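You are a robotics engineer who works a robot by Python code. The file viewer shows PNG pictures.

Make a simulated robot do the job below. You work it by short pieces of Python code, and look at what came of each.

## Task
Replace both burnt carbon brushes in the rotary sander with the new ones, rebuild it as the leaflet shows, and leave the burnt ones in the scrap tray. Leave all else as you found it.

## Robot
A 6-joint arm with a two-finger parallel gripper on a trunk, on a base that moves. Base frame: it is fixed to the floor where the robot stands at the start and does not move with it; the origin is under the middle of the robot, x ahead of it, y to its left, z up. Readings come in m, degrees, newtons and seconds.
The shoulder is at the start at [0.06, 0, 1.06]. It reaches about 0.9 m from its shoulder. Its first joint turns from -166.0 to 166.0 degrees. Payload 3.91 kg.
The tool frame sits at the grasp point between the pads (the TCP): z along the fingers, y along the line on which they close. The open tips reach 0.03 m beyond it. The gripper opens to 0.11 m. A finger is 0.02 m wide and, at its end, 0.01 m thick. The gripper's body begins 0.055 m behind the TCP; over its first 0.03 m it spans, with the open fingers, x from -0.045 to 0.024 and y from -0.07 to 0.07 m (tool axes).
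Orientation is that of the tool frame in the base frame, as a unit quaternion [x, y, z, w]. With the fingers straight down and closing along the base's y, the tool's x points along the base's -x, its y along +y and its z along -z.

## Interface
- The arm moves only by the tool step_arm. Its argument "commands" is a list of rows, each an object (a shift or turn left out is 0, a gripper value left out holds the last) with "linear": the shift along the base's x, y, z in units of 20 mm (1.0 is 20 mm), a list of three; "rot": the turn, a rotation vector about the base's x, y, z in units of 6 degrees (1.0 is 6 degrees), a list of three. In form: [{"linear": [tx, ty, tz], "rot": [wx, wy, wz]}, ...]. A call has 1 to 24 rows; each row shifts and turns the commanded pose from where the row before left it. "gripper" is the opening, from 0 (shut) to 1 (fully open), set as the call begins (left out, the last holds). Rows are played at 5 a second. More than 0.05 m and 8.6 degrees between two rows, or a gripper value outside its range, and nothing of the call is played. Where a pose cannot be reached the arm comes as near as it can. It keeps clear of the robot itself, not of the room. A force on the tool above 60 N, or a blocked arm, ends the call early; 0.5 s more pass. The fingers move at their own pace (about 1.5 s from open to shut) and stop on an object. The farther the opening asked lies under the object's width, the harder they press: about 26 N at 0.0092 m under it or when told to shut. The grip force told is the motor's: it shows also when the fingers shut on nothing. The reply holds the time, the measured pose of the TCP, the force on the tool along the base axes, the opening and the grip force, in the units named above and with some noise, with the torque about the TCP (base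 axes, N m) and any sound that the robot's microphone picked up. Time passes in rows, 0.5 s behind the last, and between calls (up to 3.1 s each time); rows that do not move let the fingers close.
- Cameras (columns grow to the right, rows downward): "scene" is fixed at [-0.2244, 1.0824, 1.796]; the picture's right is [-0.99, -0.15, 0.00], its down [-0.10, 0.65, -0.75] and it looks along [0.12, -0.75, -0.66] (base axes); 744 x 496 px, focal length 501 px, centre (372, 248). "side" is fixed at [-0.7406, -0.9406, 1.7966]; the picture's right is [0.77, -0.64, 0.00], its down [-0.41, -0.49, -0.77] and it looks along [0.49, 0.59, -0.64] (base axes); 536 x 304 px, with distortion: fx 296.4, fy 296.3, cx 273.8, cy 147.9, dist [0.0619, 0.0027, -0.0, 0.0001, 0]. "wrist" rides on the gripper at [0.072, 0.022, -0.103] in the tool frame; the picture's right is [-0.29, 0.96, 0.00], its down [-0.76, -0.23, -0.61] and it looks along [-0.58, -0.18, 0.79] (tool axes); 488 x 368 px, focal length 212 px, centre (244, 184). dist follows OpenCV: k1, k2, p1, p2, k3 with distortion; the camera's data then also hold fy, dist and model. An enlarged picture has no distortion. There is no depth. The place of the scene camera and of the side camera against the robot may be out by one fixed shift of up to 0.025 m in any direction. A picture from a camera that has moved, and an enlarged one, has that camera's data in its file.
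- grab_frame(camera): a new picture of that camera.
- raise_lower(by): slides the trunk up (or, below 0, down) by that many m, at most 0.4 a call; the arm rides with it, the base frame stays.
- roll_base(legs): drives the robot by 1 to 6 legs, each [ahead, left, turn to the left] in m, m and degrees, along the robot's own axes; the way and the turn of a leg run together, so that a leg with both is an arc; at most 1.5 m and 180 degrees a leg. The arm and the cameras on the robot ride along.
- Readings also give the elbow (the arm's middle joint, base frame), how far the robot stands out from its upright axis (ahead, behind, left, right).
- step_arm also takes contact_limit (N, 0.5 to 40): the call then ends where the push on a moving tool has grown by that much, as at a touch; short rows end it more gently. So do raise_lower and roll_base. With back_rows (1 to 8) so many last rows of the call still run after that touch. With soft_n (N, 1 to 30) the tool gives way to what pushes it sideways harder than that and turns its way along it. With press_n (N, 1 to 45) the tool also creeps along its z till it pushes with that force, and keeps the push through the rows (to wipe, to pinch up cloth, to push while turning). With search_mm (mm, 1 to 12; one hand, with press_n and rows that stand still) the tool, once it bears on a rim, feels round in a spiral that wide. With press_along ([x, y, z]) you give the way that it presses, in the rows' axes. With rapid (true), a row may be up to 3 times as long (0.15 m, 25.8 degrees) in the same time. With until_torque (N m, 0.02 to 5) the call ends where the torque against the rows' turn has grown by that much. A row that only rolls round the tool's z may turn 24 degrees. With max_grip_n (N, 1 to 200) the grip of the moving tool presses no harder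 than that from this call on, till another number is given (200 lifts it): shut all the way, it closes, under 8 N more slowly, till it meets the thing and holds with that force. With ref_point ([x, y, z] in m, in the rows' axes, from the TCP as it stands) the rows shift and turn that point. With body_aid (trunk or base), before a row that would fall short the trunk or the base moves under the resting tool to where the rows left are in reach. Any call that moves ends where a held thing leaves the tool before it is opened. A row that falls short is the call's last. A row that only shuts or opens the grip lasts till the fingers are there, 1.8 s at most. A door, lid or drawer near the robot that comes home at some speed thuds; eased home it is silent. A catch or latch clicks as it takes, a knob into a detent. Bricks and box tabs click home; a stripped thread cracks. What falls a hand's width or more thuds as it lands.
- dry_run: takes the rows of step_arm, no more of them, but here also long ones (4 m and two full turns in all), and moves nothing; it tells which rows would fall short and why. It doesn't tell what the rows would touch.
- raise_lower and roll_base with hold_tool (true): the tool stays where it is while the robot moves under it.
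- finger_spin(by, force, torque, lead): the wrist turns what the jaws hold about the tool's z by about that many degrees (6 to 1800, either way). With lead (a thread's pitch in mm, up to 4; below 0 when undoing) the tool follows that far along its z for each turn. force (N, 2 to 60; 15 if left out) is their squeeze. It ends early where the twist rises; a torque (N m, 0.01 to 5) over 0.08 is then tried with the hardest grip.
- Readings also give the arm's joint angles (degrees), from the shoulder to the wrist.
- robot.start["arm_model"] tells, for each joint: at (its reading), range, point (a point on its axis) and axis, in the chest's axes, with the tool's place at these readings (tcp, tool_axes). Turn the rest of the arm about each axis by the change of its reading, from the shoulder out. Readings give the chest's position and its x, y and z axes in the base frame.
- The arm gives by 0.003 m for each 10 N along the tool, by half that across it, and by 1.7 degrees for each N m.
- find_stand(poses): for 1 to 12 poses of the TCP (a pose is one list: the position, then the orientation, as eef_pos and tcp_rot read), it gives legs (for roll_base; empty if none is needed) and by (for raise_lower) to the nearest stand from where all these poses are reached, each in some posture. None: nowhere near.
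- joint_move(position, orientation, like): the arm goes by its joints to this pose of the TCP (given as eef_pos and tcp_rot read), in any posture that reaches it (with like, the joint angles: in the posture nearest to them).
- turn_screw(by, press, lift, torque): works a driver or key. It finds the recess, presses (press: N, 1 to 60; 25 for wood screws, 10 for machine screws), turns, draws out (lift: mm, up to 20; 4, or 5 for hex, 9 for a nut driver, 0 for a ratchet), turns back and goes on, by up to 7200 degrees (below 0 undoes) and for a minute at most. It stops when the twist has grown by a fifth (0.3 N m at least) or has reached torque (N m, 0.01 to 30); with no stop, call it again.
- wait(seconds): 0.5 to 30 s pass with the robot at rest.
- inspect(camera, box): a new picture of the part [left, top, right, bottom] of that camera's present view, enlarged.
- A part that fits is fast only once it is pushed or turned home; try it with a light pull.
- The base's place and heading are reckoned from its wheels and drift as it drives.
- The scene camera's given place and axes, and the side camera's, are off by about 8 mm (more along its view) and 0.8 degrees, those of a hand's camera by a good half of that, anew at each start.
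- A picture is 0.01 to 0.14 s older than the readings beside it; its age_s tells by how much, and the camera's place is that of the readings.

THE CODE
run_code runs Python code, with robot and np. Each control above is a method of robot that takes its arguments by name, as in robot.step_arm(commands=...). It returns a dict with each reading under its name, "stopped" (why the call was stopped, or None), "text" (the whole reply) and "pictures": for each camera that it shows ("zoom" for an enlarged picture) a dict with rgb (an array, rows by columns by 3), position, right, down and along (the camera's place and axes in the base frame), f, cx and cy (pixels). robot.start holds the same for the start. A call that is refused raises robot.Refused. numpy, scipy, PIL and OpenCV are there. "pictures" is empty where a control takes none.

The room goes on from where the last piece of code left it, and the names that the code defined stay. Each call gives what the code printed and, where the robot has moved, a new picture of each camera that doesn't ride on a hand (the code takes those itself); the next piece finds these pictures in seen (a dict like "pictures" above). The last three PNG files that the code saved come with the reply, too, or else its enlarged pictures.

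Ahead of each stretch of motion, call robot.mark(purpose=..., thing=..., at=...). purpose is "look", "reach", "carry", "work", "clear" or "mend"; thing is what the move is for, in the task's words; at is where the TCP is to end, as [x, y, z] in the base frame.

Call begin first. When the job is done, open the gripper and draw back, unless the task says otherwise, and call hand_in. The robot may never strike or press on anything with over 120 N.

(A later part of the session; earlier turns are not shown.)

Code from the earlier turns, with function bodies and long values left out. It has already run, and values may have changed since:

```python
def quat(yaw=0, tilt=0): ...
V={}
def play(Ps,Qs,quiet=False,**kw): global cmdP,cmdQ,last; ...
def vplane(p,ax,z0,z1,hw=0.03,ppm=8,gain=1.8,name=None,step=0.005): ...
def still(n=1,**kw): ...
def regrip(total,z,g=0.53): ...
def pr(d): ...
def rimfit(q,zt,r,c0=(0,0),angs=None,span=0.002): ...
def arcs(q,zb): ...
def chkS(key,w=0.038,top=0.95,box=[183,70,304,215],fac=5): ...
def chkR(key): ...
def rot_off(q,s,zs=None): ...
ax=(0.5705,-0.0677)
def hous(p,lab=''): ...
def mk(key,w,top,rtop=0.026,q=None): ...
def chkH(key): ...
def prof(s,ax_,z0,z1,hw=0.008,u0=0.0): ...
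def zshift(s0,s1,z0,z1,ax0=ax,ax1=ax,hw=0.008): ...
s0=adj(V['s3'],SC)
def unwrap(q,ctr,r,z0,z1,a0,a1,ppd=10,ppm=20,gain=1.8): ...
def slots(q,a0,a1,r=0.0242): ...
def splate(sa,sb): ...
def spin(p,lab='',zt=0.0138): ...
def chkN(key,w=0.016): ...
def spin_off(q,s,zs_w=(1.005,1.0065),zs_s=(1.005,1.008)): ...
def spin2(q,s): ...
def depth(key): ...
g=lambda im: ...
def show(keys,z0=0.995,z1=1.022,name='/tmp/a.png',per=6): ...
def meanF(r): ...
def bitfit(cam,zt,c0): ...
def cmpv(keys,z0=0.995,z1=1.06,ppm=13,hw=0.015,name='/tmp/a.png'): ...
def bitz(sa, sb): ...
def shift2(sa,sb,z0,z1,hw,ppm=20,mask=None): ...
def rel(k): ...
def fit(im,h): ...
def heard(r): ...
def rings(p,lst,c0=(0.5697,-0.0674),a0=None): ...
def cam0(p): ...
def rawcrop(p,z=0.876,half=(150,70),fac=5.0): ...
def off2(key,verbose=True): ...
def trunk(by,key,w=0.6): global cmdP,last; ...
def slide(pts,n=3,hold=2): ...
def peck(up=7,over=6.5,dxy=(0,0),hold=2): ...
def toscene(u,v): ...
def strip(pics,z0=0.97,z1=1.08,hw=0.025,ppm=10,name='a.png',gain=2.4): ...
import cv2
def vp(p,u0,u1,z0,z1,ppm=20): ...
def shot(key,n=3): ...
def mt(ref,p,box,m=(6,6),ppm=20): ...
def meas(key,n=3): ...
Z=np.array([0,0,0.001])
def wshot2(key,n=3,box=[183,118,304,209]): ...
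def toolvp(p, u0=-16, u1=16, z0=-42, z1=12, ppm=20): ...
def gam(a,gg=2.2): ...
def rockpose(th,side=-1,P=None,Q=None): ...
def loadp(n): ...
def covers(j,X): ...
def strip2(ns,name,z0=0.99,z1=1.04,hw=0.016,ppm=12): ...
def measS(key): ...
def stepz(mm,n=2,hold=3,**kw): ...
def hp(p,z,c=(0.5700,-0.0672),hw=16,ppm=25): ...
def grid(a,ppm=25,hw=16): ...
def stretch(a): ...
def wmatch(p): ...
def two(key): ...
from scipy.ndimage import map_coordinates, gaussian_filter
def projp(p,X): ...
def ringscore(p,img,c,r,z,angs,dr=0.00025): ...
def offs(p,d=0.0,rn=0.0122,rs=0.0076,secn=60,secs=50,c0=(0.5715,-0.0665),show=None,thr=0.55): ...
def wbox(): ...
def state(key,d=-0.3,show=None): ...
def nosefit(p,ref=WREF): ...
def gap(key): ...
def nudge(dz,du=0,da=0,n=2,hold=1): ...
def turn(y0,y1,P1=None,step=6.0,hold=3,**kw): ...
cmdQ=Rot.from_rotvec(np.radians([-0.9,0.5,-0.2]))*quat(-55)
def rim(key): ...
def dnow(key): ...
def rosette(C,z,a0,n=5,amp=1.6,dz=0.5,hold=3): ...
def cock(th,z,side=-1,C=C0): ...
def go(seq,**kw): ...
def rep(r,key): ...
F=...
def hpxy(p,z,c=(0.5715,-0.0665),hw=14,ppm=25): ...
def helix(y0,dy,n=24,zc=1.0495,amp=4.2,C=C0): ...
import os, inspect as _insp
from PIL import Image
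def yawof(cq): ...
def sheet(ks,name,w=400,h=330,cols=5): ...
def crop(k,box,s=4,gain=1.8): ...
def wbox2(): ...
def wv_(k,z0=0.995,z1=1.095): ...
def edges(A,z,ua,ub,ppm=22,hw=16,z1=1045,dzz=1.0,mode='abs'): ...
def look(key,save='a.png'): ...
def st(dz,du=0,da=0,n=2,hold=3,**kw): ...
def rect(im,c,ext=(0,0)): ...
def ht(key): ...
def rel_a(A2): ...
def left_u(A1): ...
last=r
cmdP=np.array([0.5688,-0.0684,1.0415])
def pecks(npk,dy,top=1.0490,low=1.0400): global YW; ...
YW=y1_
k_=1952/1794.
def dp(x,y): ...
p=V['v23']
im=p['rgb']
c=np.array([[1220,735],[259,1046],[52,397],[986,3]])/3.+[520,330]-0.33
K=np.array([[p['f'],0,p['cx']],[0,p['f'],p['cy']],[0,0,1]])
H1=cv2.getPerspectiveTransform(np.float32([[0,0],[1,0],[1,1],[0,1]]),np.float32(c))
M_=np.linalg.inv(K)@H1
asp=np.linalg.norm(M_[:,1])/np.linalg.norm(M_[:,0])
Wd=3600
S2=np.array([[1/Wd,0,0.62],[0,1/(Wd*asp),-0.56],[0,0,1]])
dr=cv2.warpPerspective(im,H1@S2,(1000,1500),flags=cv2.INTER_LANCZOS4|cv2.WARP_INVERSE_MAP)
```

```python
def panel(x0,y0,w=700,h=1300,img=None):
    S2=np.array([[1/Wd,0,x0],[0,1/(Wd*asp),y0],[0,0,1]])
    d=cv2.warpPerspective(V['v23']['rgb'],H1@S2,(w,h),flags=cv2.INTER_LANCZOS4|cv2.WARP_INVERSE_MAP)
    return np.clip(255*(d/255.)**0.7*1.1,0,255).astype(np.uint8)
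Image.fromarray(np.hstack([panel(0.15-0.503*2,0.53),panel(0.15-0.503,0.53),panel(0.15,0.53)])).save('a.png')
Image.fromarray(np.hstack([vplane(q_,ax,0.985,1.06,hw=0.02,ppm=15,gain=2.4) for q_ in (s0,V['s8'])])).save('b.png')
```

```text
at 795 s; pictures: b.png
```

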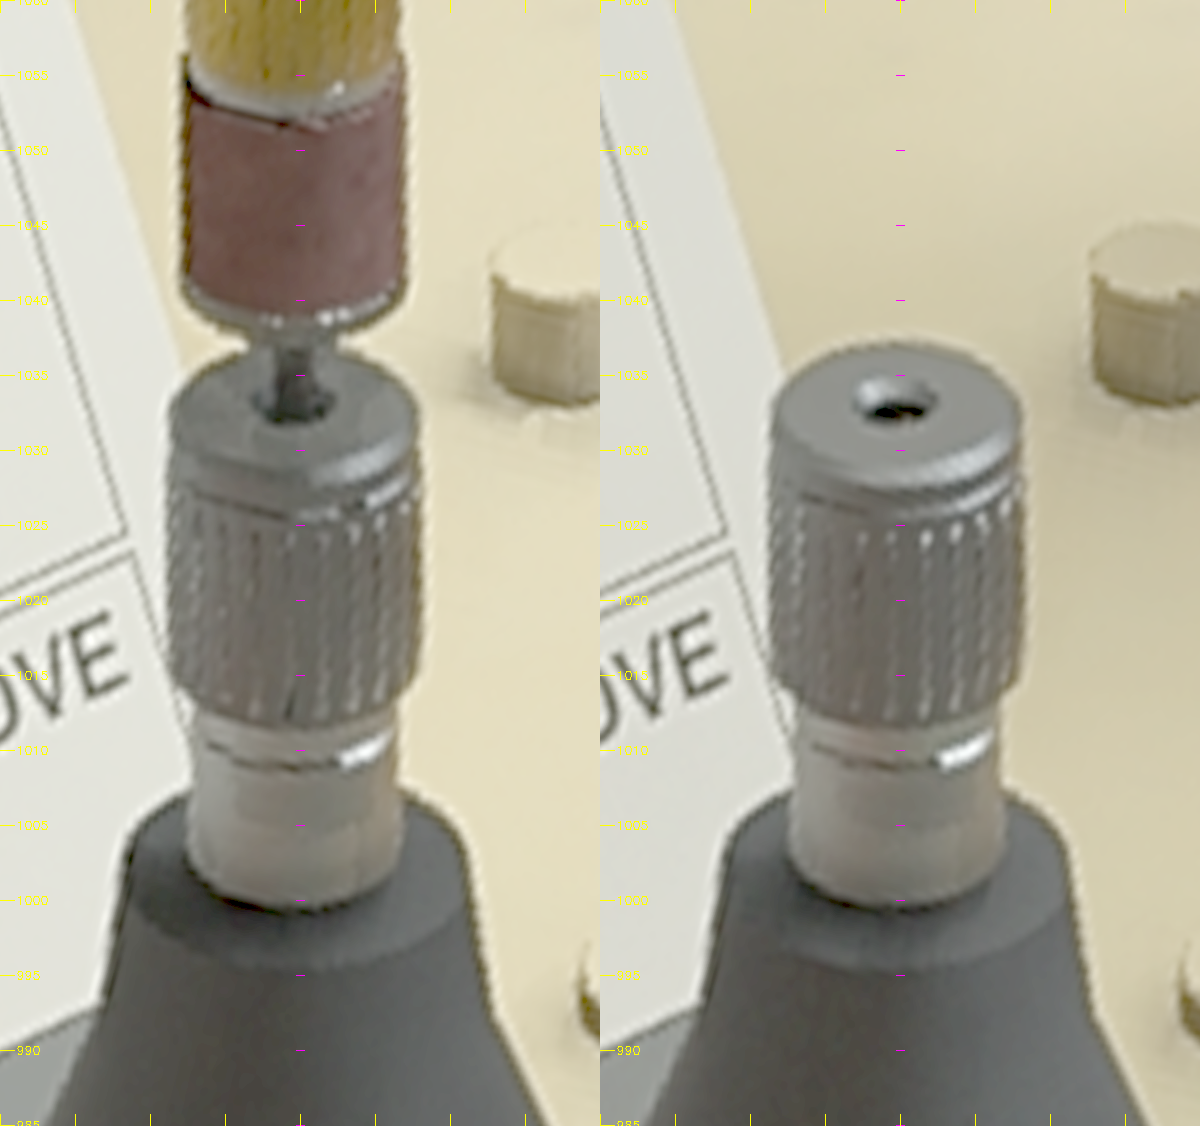

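View /workdir/runs/start0/a.png

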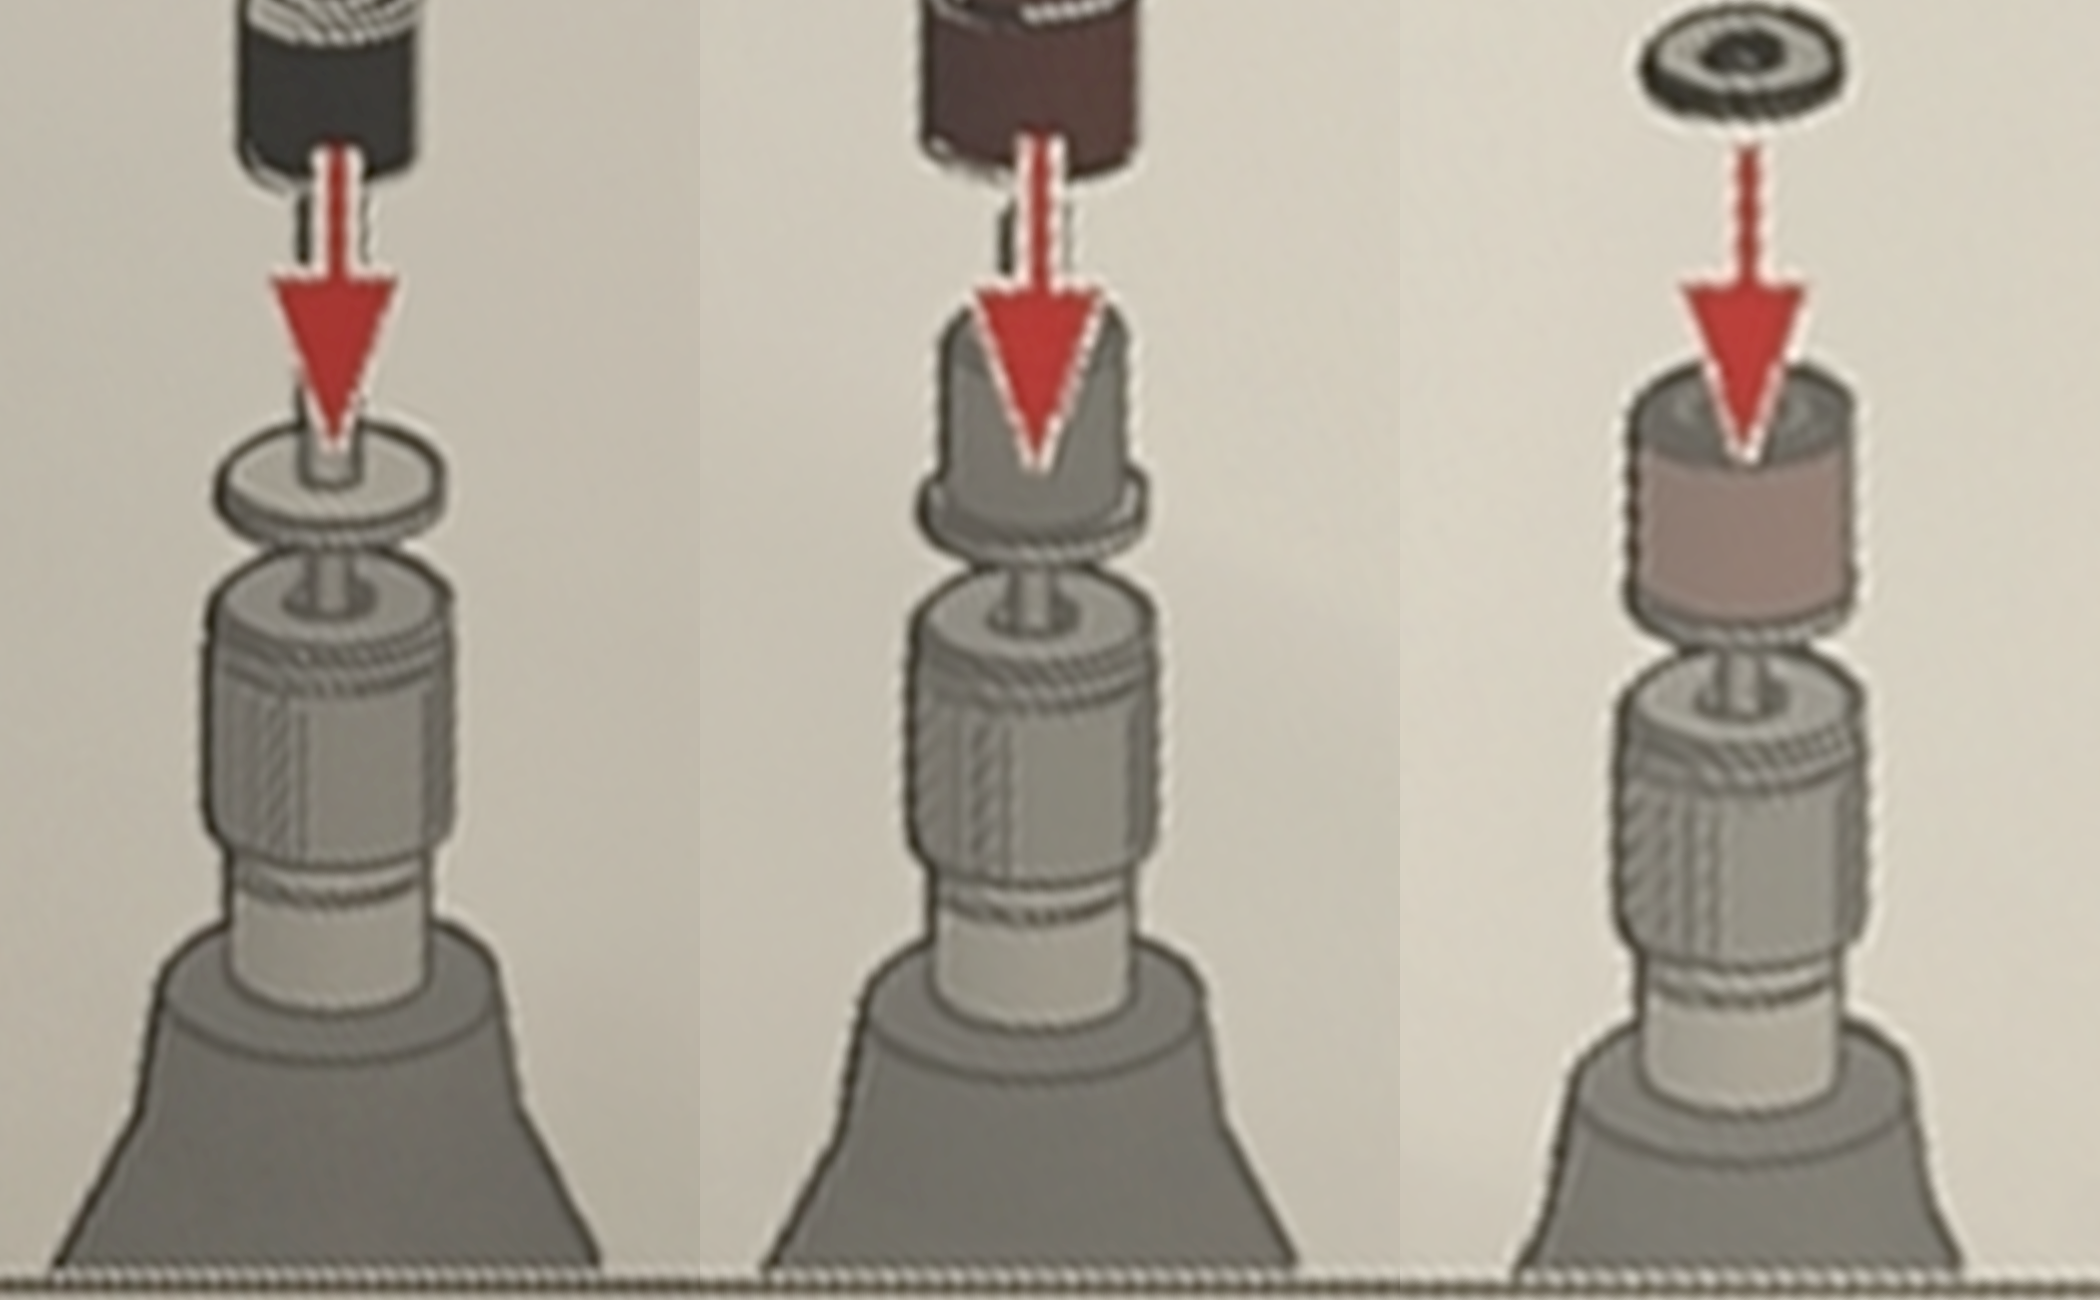

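```python
ks=['s135','s136','s137']+['s138_%d'%i for i in range(0,9,1)]
strip([V[k] for k in ks],0.992,1.075,0.0105,8,'a.png')
ks=['s139','s140','s141','s142','s143','s143b','s143c','s144','s145','s146_0','s146_1','s146_2']
strip([V[k] for k in ks],0.992,1.075,0.0105,8,'b.png')
A=np.vstack([np.array(Image.open('a.png')),np.array(Image.open('b.png'))]); Image.fromarray(A).save('a.png'); os.remove('b.png')
```

```text
at 795 s; pictures: none, as the robot has not moved
```

View /workdir/runs/start0/a.png

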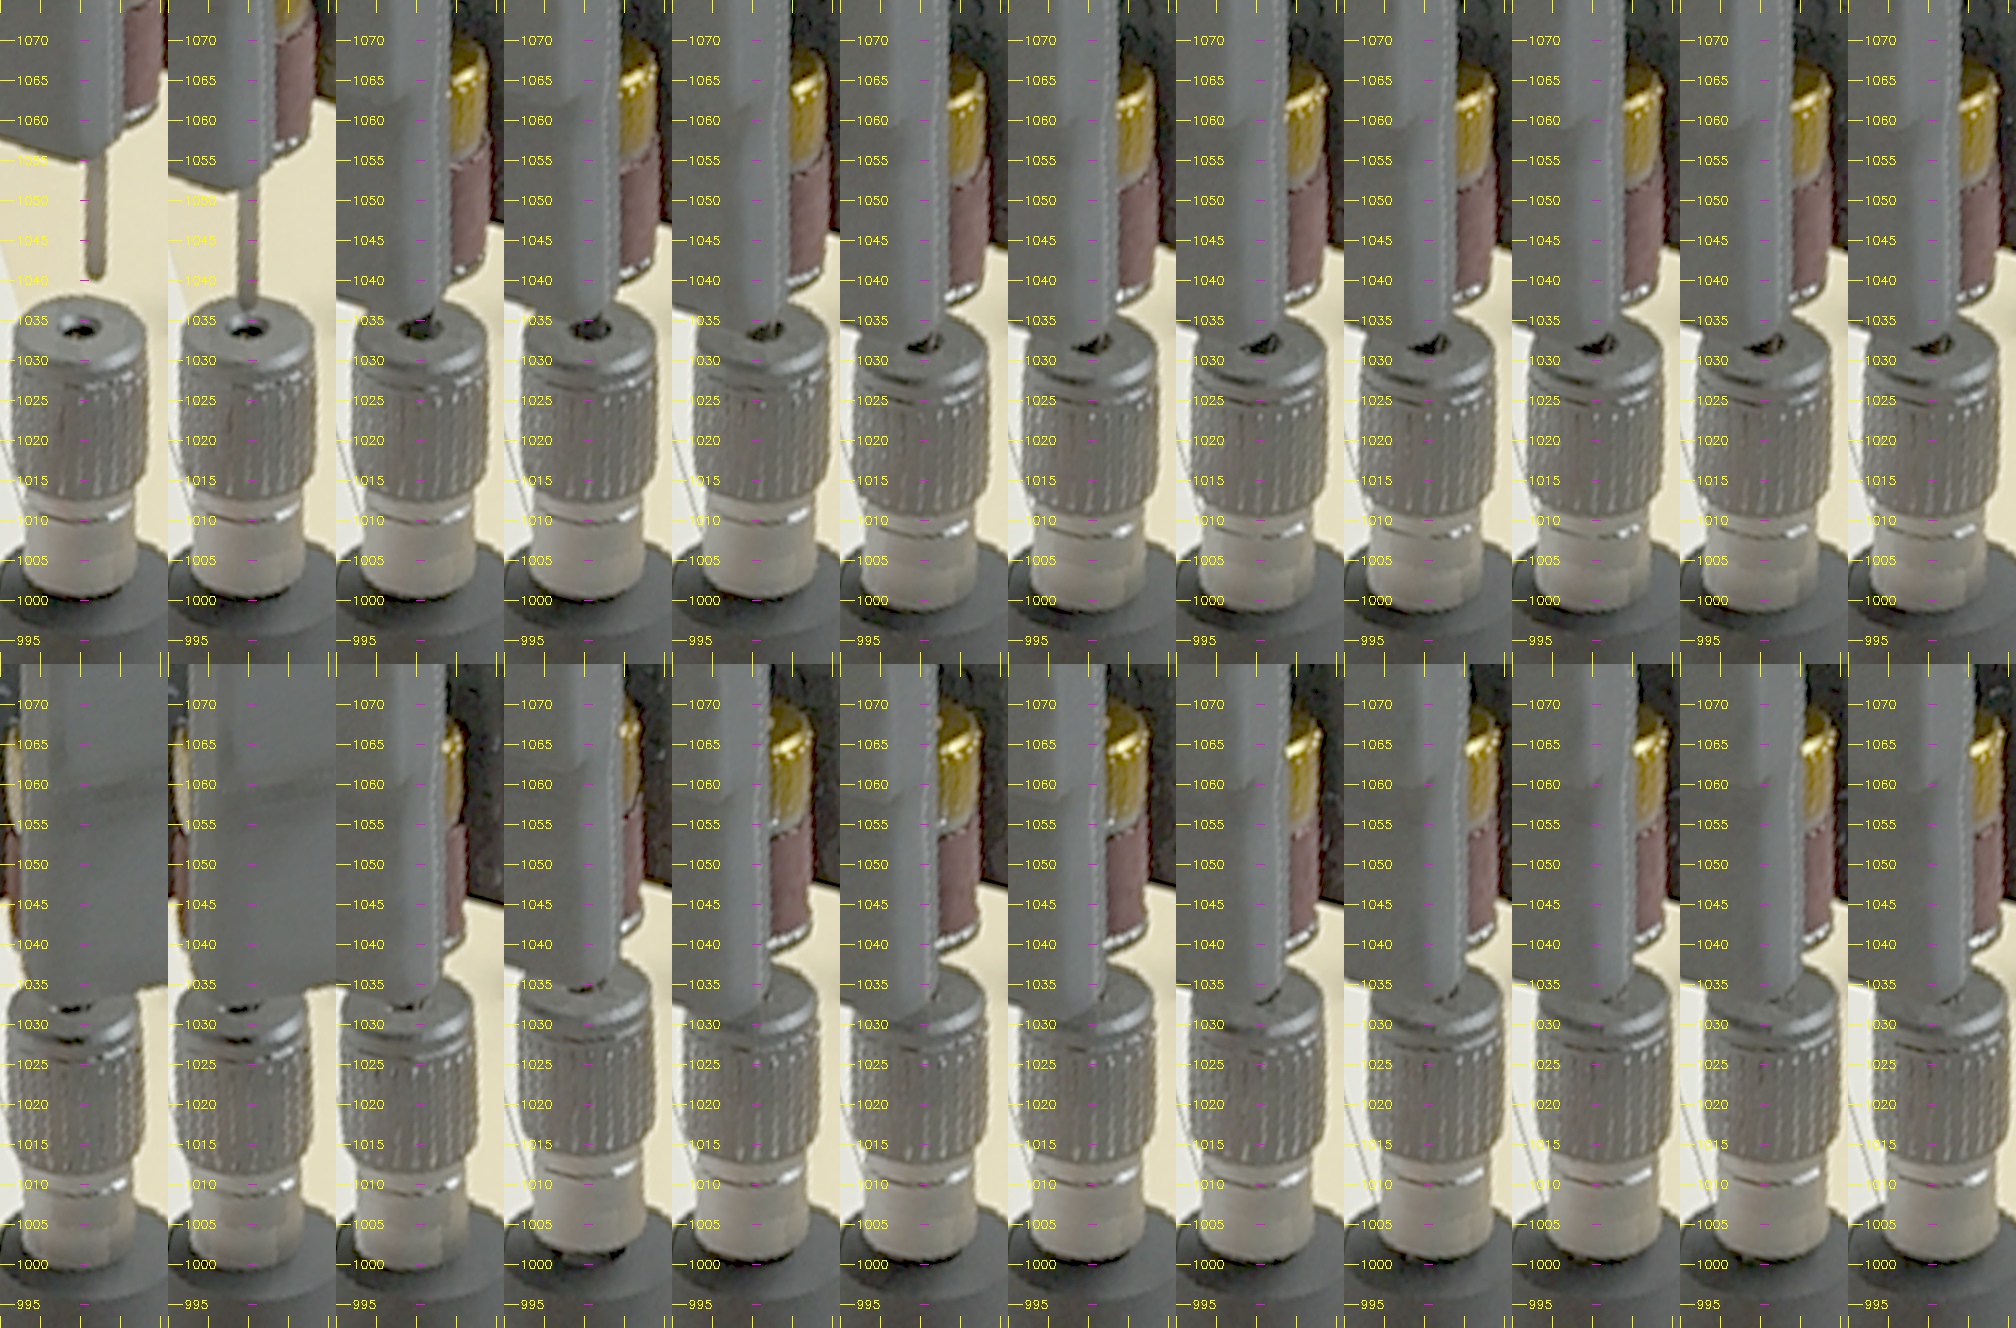

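```python
def sh(k,z0=0.994,z1=1.016):
    A=vplane(V[k],(0.5715,-0.0690),z0,z1,hw=0.0075,ppm=30,gain=2.0).astype(float).mean(2)
    B=A-gaussian_filter(A,(14,14)); return np.vstack([np.clip(A,0,255),np.clip(128+B*14,0,255)]).astype(np.uint8)
Image.fromarray(np.hstack([sh(k) for k in ('w210','w211','w214','w201')])).save('a.png')
```

```text
at 795 s; pictures: a.png
```

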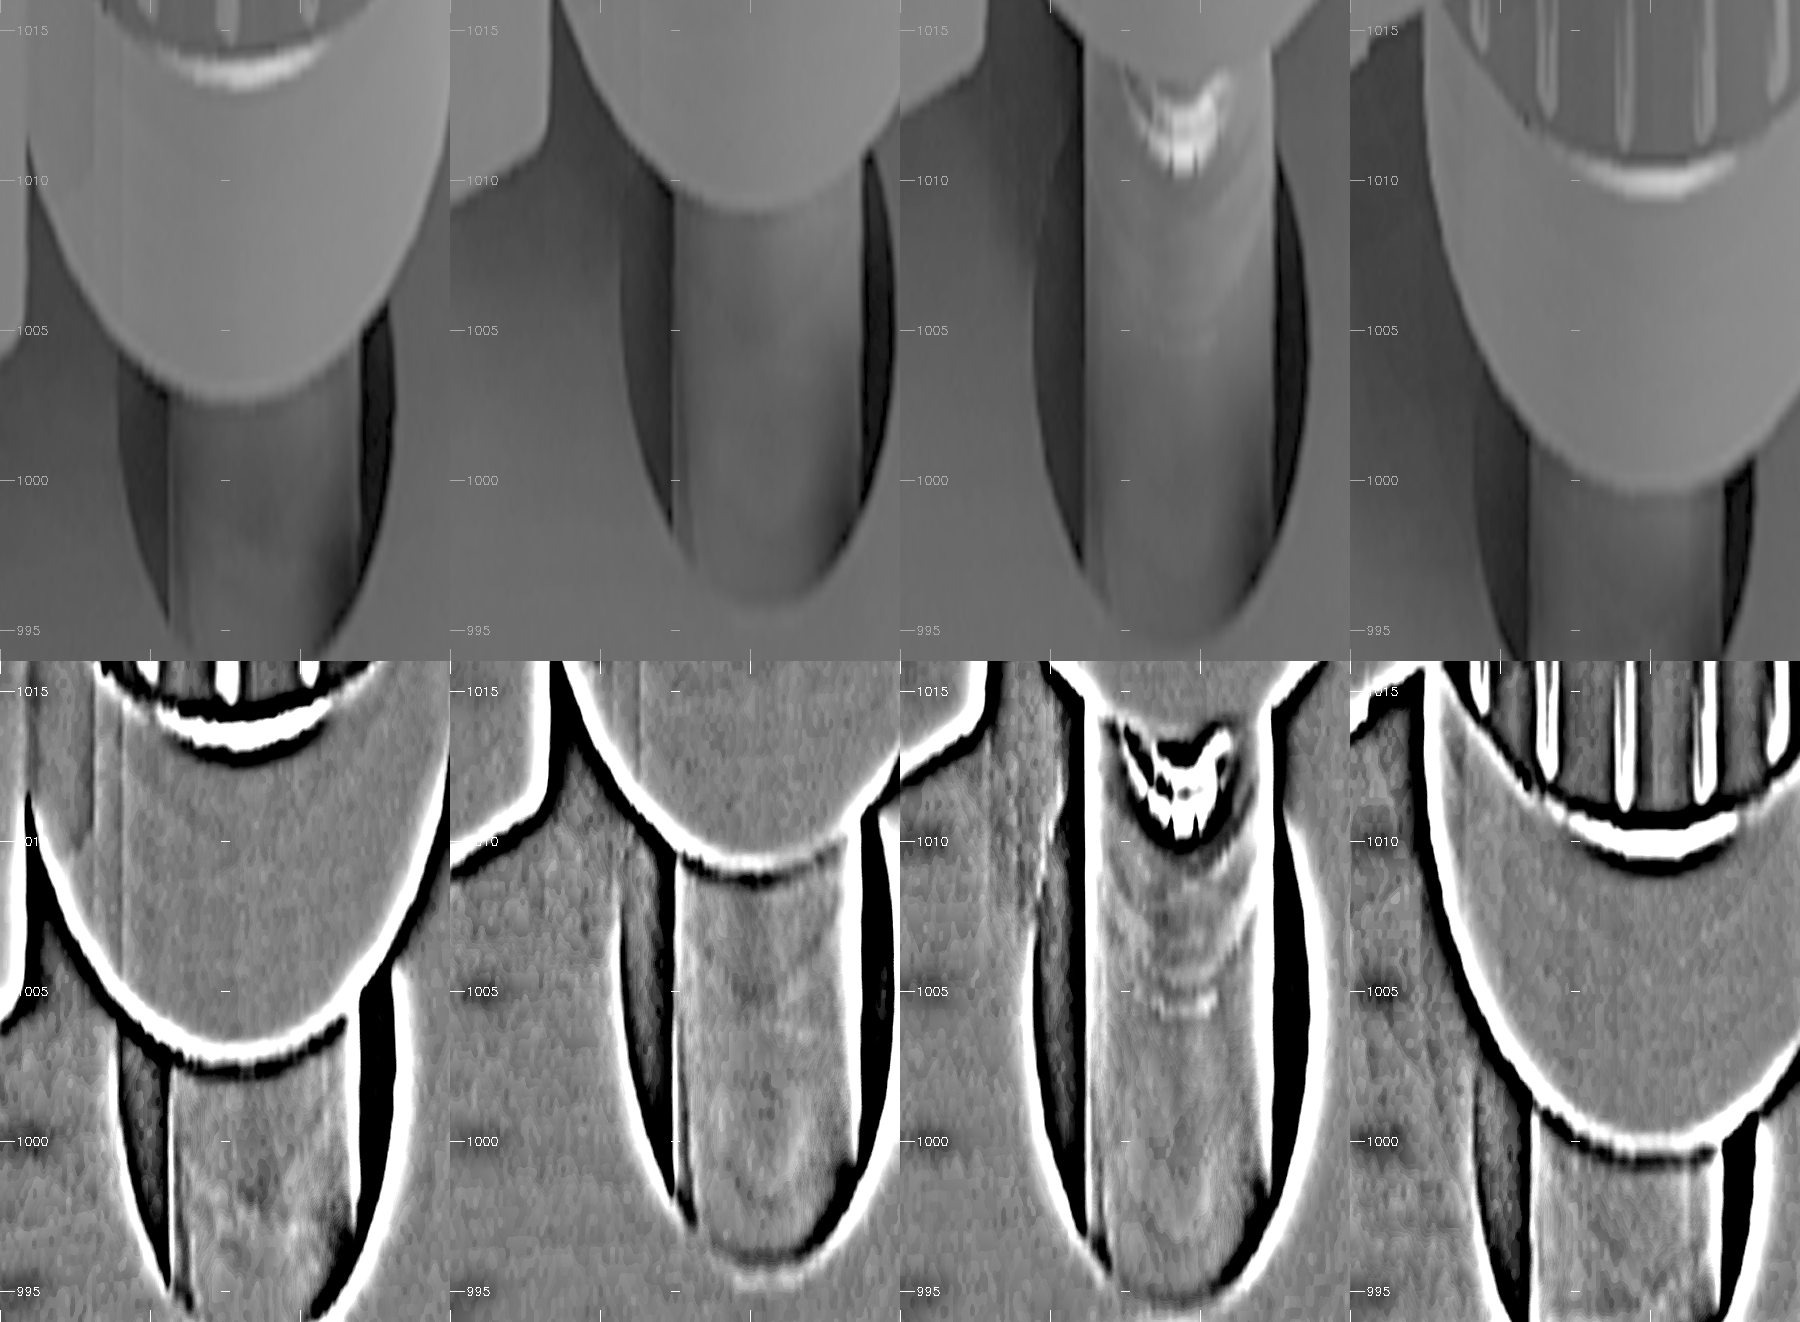

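View /workdir/runs/start0/a.png

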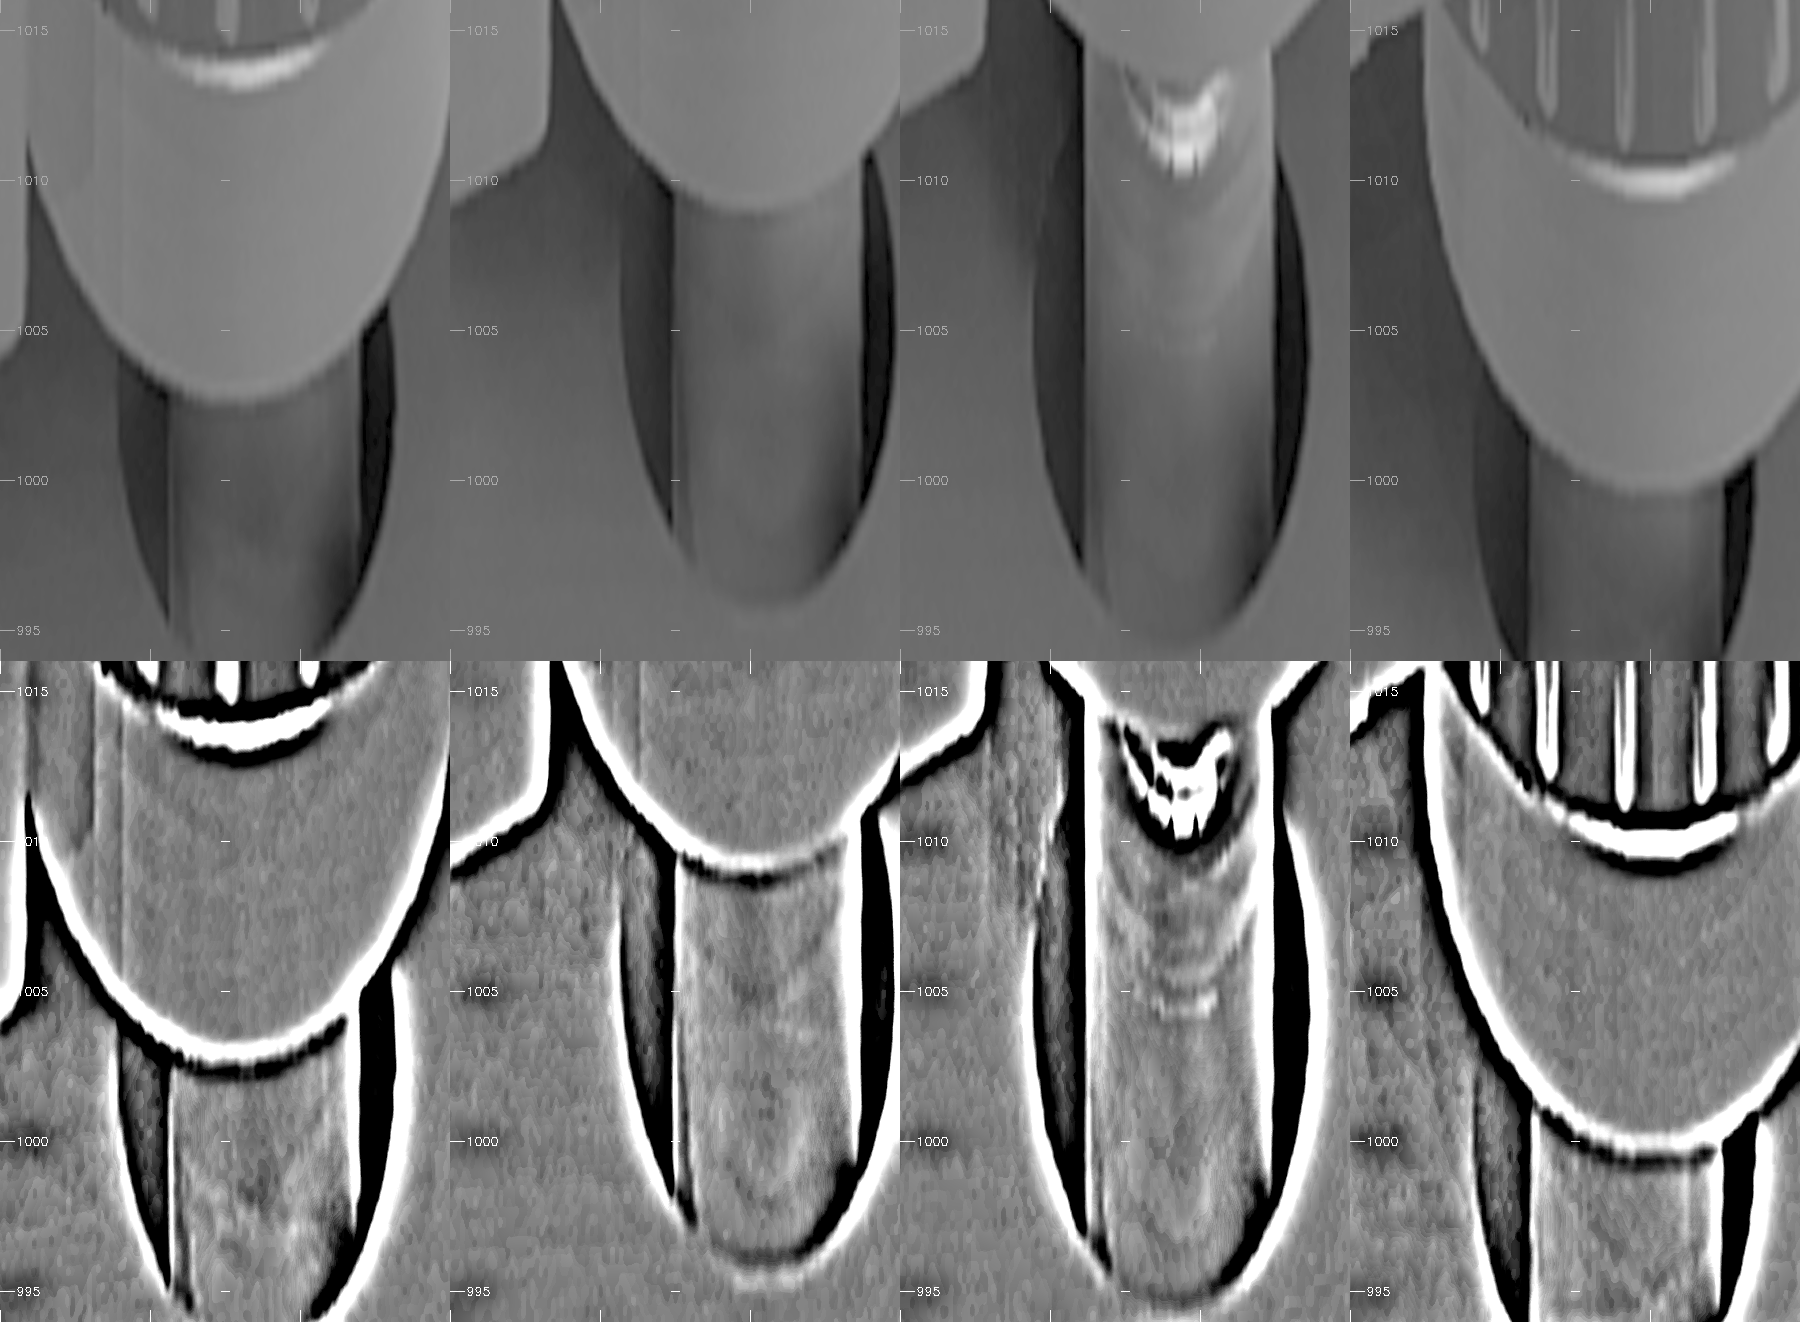

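```python
robot.mark(purpose='mend',thing='spindle',at=[0.5703,-0.0672,1.0415])
P0=cmdP.copy(); P1=np.array([0.5699,-0.0676,1.0495]); n=6
Ps=[P0+(P1-P0)*(i+1)/n for i in range(n)]; Qs=[quat(YW+(-55-YW)*(i+1)/n) for i in range(n)]
Ps+=[P1-Z*3,P1-Z*6,P1-Z*8,P1-Z*8,P1-Z*8,P1-Z*8]; Qs+=[quat(-55)]*6
r=play(Ps,Qs); YW=-55.0; print(heard(r))
A1,A2=look('224'); o,d=state('224s')
```

```text
t=797.3 eef=[0.5716, -0.0695, 1.0454] cam=[ 0.5707 -0.0694  1.0428] cmd=[ 0.5699 -0.0676  1.0415] rotErr=[0.32 0.17 0.1 ] F=[-0.5, -0.2, 11.8] M=[-0.02, 0.04, -0.01] w=0.0161 g=26.6 stop=None mean force: [0.36, -0.17, 12.24] | joints allow a turn about the tool's z of: [80.0, -250.0]
[]
224s xy [ 0.33 -1.18] u,a 0.4 1.16 q -0.03 0.12 | scene u 0.5 d -0.8 q 0.89
at 797 s; pictures: scene, side, a.png
```

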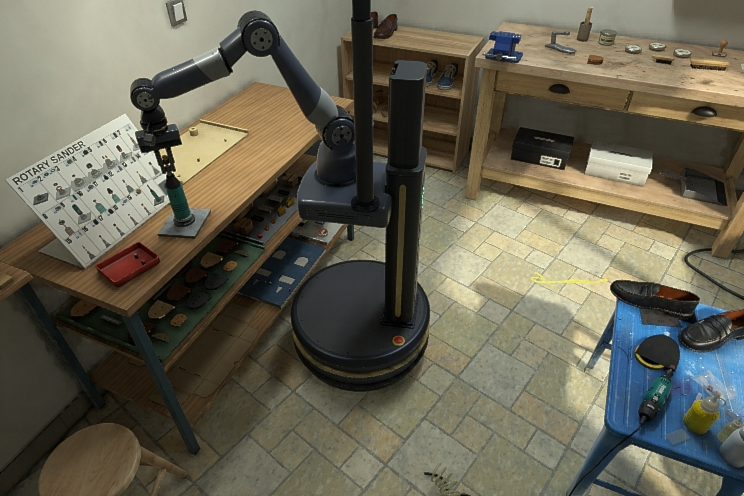

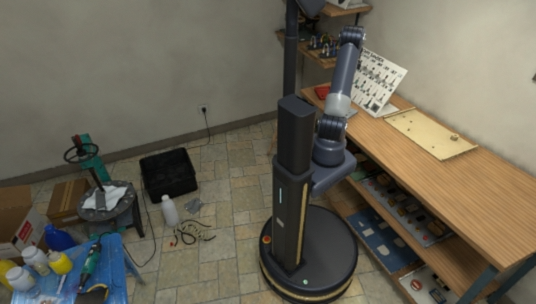

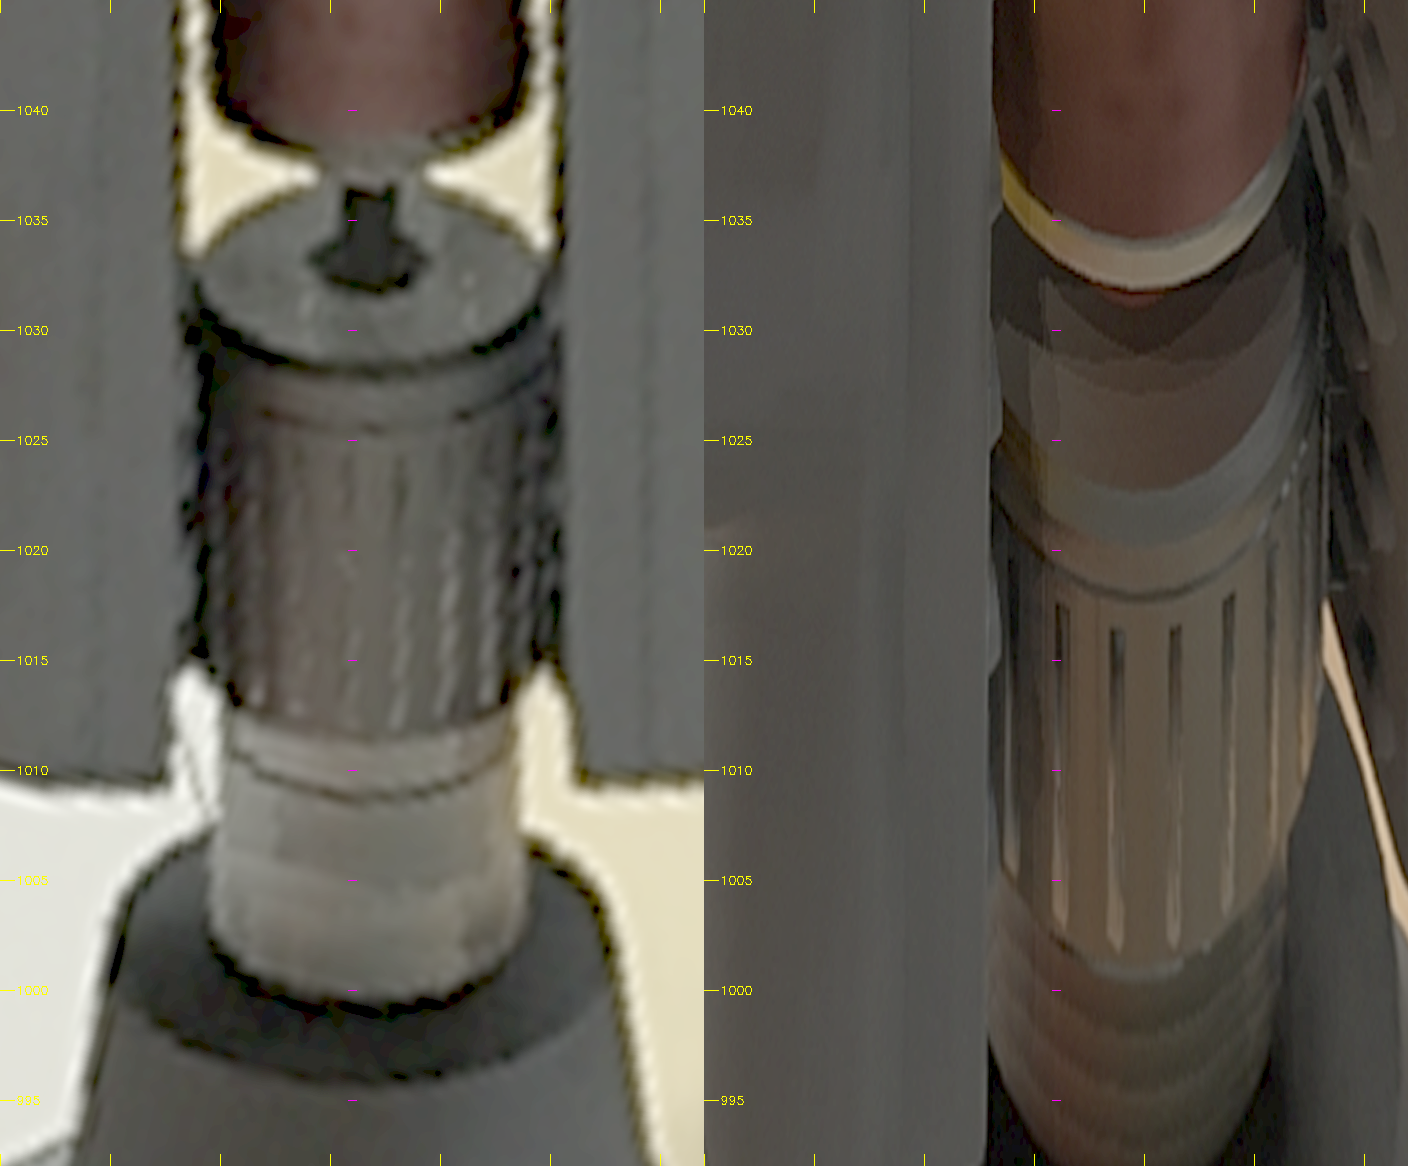

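```python
RB_=shot('225',4)
def mt2(ref,p,box,m=(2,3),ppm=20):
    u0,u1,z0,z1=box
    a=np.sqrt(np.maximum(vp(ref,u0,u1,z0,z1).mean(2),0)); b=np.sqrt(np.maximum(vp(p,u0-m[0],u1+m[0],z0-m[1],z1+m[1]).mean(2),0))
    c=cv2.matchTemplate(b,a,cv2.TM_CCOEFF_NORMED); i,j=np.unravel_index(c.argmax(),c.shape)
    di=0.5*(c[i-1,j]-c[i+1,j])/(c[i-1,j]-2*c[i,j]+c[i+1,j]) if 0<i<c.shape[0]-1 else 0
    return j/ppm-m[0],m[1]-(i+di)/ppm
TRL=[]; tz=0.0
def tstep(mm,w=0.5):
    global cmdP,last,tz
    r=robot.raise_lower(by=mm/1000); cmdP=cmdP+Z*mm; tz+=mm; h=heard(r)
    r2=robot.wait(seconds=w); h+=heard(r2); last=r2
    try: F=meanF(r2)
    except Exception: F=np.array(r2['ft_force'])
    s=shot('tmp',2); a=mt2(RB_,s,(-6,7,1024,1069)); f=mt2(RB_,s,(-26,-8,1005,1014))
    TRL.append((tz,F[2],a[1],f[1]))
    print('t',r2['time'],'trunk %.2f'%tz,'F',F.round(2),'spindle u %.2f z %.2f'%a,'tips z %.2f'%f[1],h)
    return F,a[1],h
robot.mark(purpose='work',thing='spindle',at=[0.5699,-0.0676,1.046])
for i in range(6):
    F,z_,h=tstep(1.0 if i==0 or F[2]>5.5 else 0.4)
    if h or F[2]<2.2: break
```

```text
t 798.3 trunk 1.00 F [ 0.3  -0.11 12.23] spindle u 0.00 z 0.00 tips z -0.00 []
t 799.4 trunk 2.00 F [-0.2  -0.22 10.2 ] spindle u 0.00 z 0.09 tips z 0.04 []
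t 800.3 trunk 3.00 F [ 0.04 -0.08  7.99] spindle u 0.00 z 0.20 tips z 0.08 []
t 801.3 trunk 4.00 F [-0.06 -0.1   6.17] spindle u 0.15 z 0.35 tips z 0.14 []
t 802.4 trunk 5.00 F [0.17 0.23 3.84] spindle u 0.30 z 0.43 tips z 0.17 []
t 803.3 trunk 5.40 F [0.   0.77 2.13] spindle u 0.40 z 0.43 tips z 0.18 []
at 803 s; pictures: scene, side, 5900_zoom.png, 5904_zoom.png, 5906_zoom.png
```

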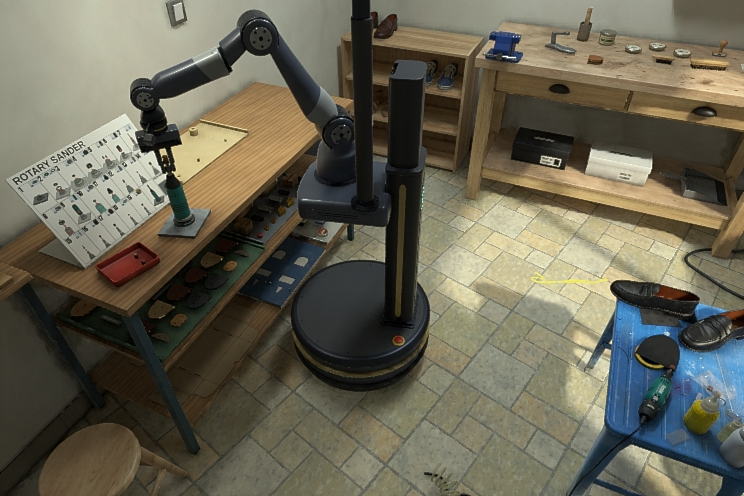

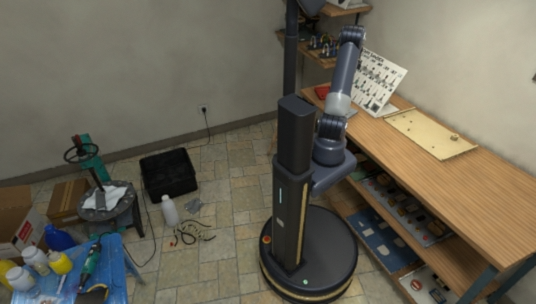

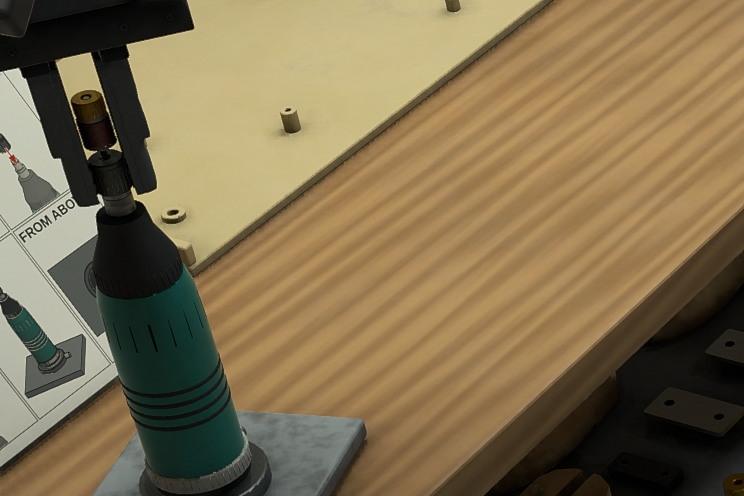

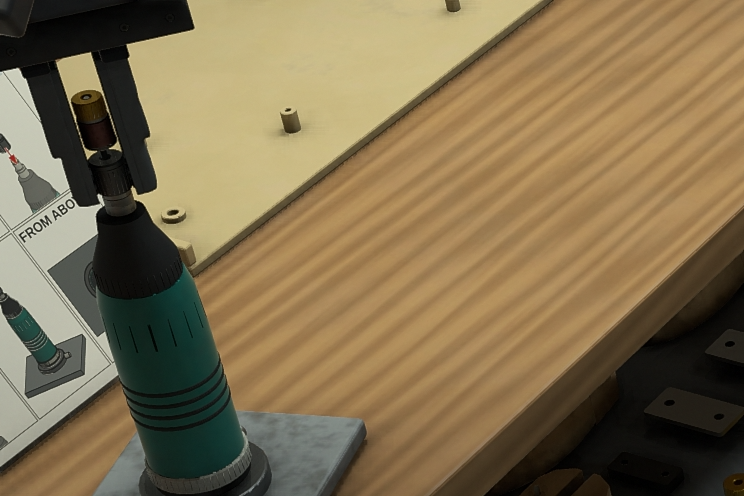

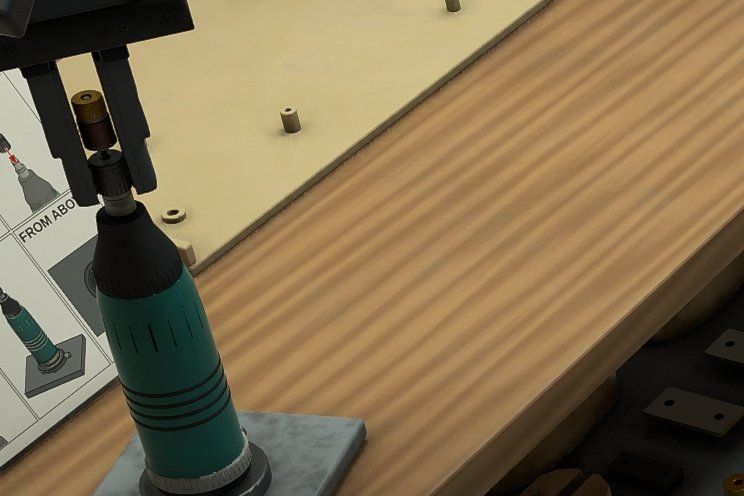

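```python
for i in range(14):
    F,z_,h=tstep(0.4 if (i==0 or F[2]>1.0) and z_<0.8 else 0.15)
    if h or z_>1.5 or F[2]<-1.6: break
Image.fromarray(np.zeros((8,8,3),np.uint8)).save('a.png')
```

```text
t 804.3 trunk 5.80 F [-0.41  0.76  2.37] spindle u 0.45 z 0.42 tips z 0.18 []
t 805.4 trunk 6.20 F [0.29 0.59 2.83] spindle u 0.30 z 0.45 tips z 0.19 []
t 806.5 trunk 6.60 F [0.25 0.46 0.18] spindle u 0.30 z 0.51 tips z 0.20 []
t 807.5 trunk 6.75 F [-0.05  0.05 -0.08] spindle u 0.25 z 0.52 tips z 0.21 []
t 808.4 trunk 6.90 F [ 0.12  0.4  -0.19] spindle u 0.25 z 0.52 tips z 0.21 []
t 809.4 trunk 7.05 F [-0.28  0.17  0.04] spindle u 0.25 z 0.53 tips z 0.21 []
t 810.4 trunk 7.20 F [-0.14  0.07 -0.32] spindle u 0.25 z 0.52 tips z 0.21 []
t 811.5 trunk 7.35 F [-0.08 -0.06  0.14] spindle u 0.25 z 0.52 tips z 0.21 []
t 812.5 trunk 7.50 F [ 0.34  0.66 -0.1 ] spindle u 0.25 z 0.52 tips z 0.21 []
t 813.4 trunk 7.65 F [ 0.2   0.42 -0.06] spindle u 0.25 z 0.52 tips z 0.21 []
t 814.4 trunk 7.80 F [-0.29  0.25 -0.31] spindle u 0.25 z 0.52 tips z 0.21 []
t 815.5 trunk 7.95 F [-0.05  0.35  0.67] spindle u 0.40 z 2.01 tips z 2.11 []
at 815 s; pictures: scene, side, a.png
```

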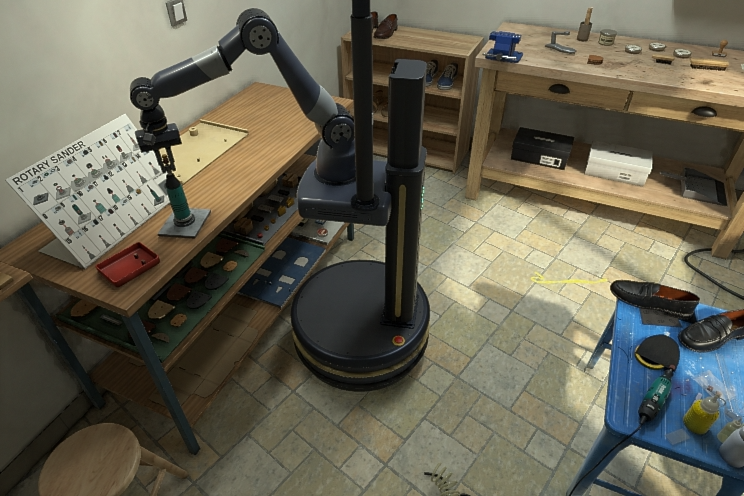

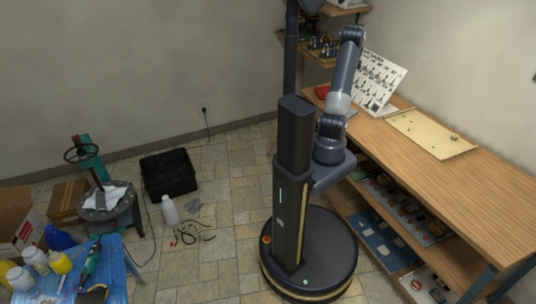

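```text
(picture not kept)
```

```python
robot.mark(purpose='mend',thing='spindle',at=[0.5703,-0.0670,1.108])
print(cmdP)
r=still(2,gripper=0.25,quiet=True); print(r['width'],heard(r))
P0=cmdP.copy(); P1=np.array([0.5702,-0.0672,1.108])
Ps=[P0+(P1-P0)*f for f in (0.1,0.3,0.55,0.8,0.95,1)]
r=play(Ps,[cmdQ]*6,quiet=True)
r=still(3,gripper=0); 
s=shot('226',3); p=wshot2('226',n=2,box=[183,130,304,221])
strip([s0,s],0.995,1.095,0.022,11,'a.png')
Image.fromarray(gam(p['rgb'])).save('b.png')
```

```text
[ 0.5699 -0.0676  1.0495]
0.0271 []
t=818.9 eef=[0.5708, -0.0682, 1.1053] cam=[ 0.5683 -0.0689  1.1038] cmd=[ 0.5702 -0.0672  1.108 ] rotErr=[-0.01  0.4  -0.18] F=[-0.8, -0.6, -0.3] M=[0.0, 0.03, 0.01] w=0.0001 g=20.4 stop=None mean force: [0.14, -0.07, 0.05] | joints allow a turn about the tool's z of: [80.0, -250.0]
at 819 s; pictures: scene, side, a.png, b.png
```

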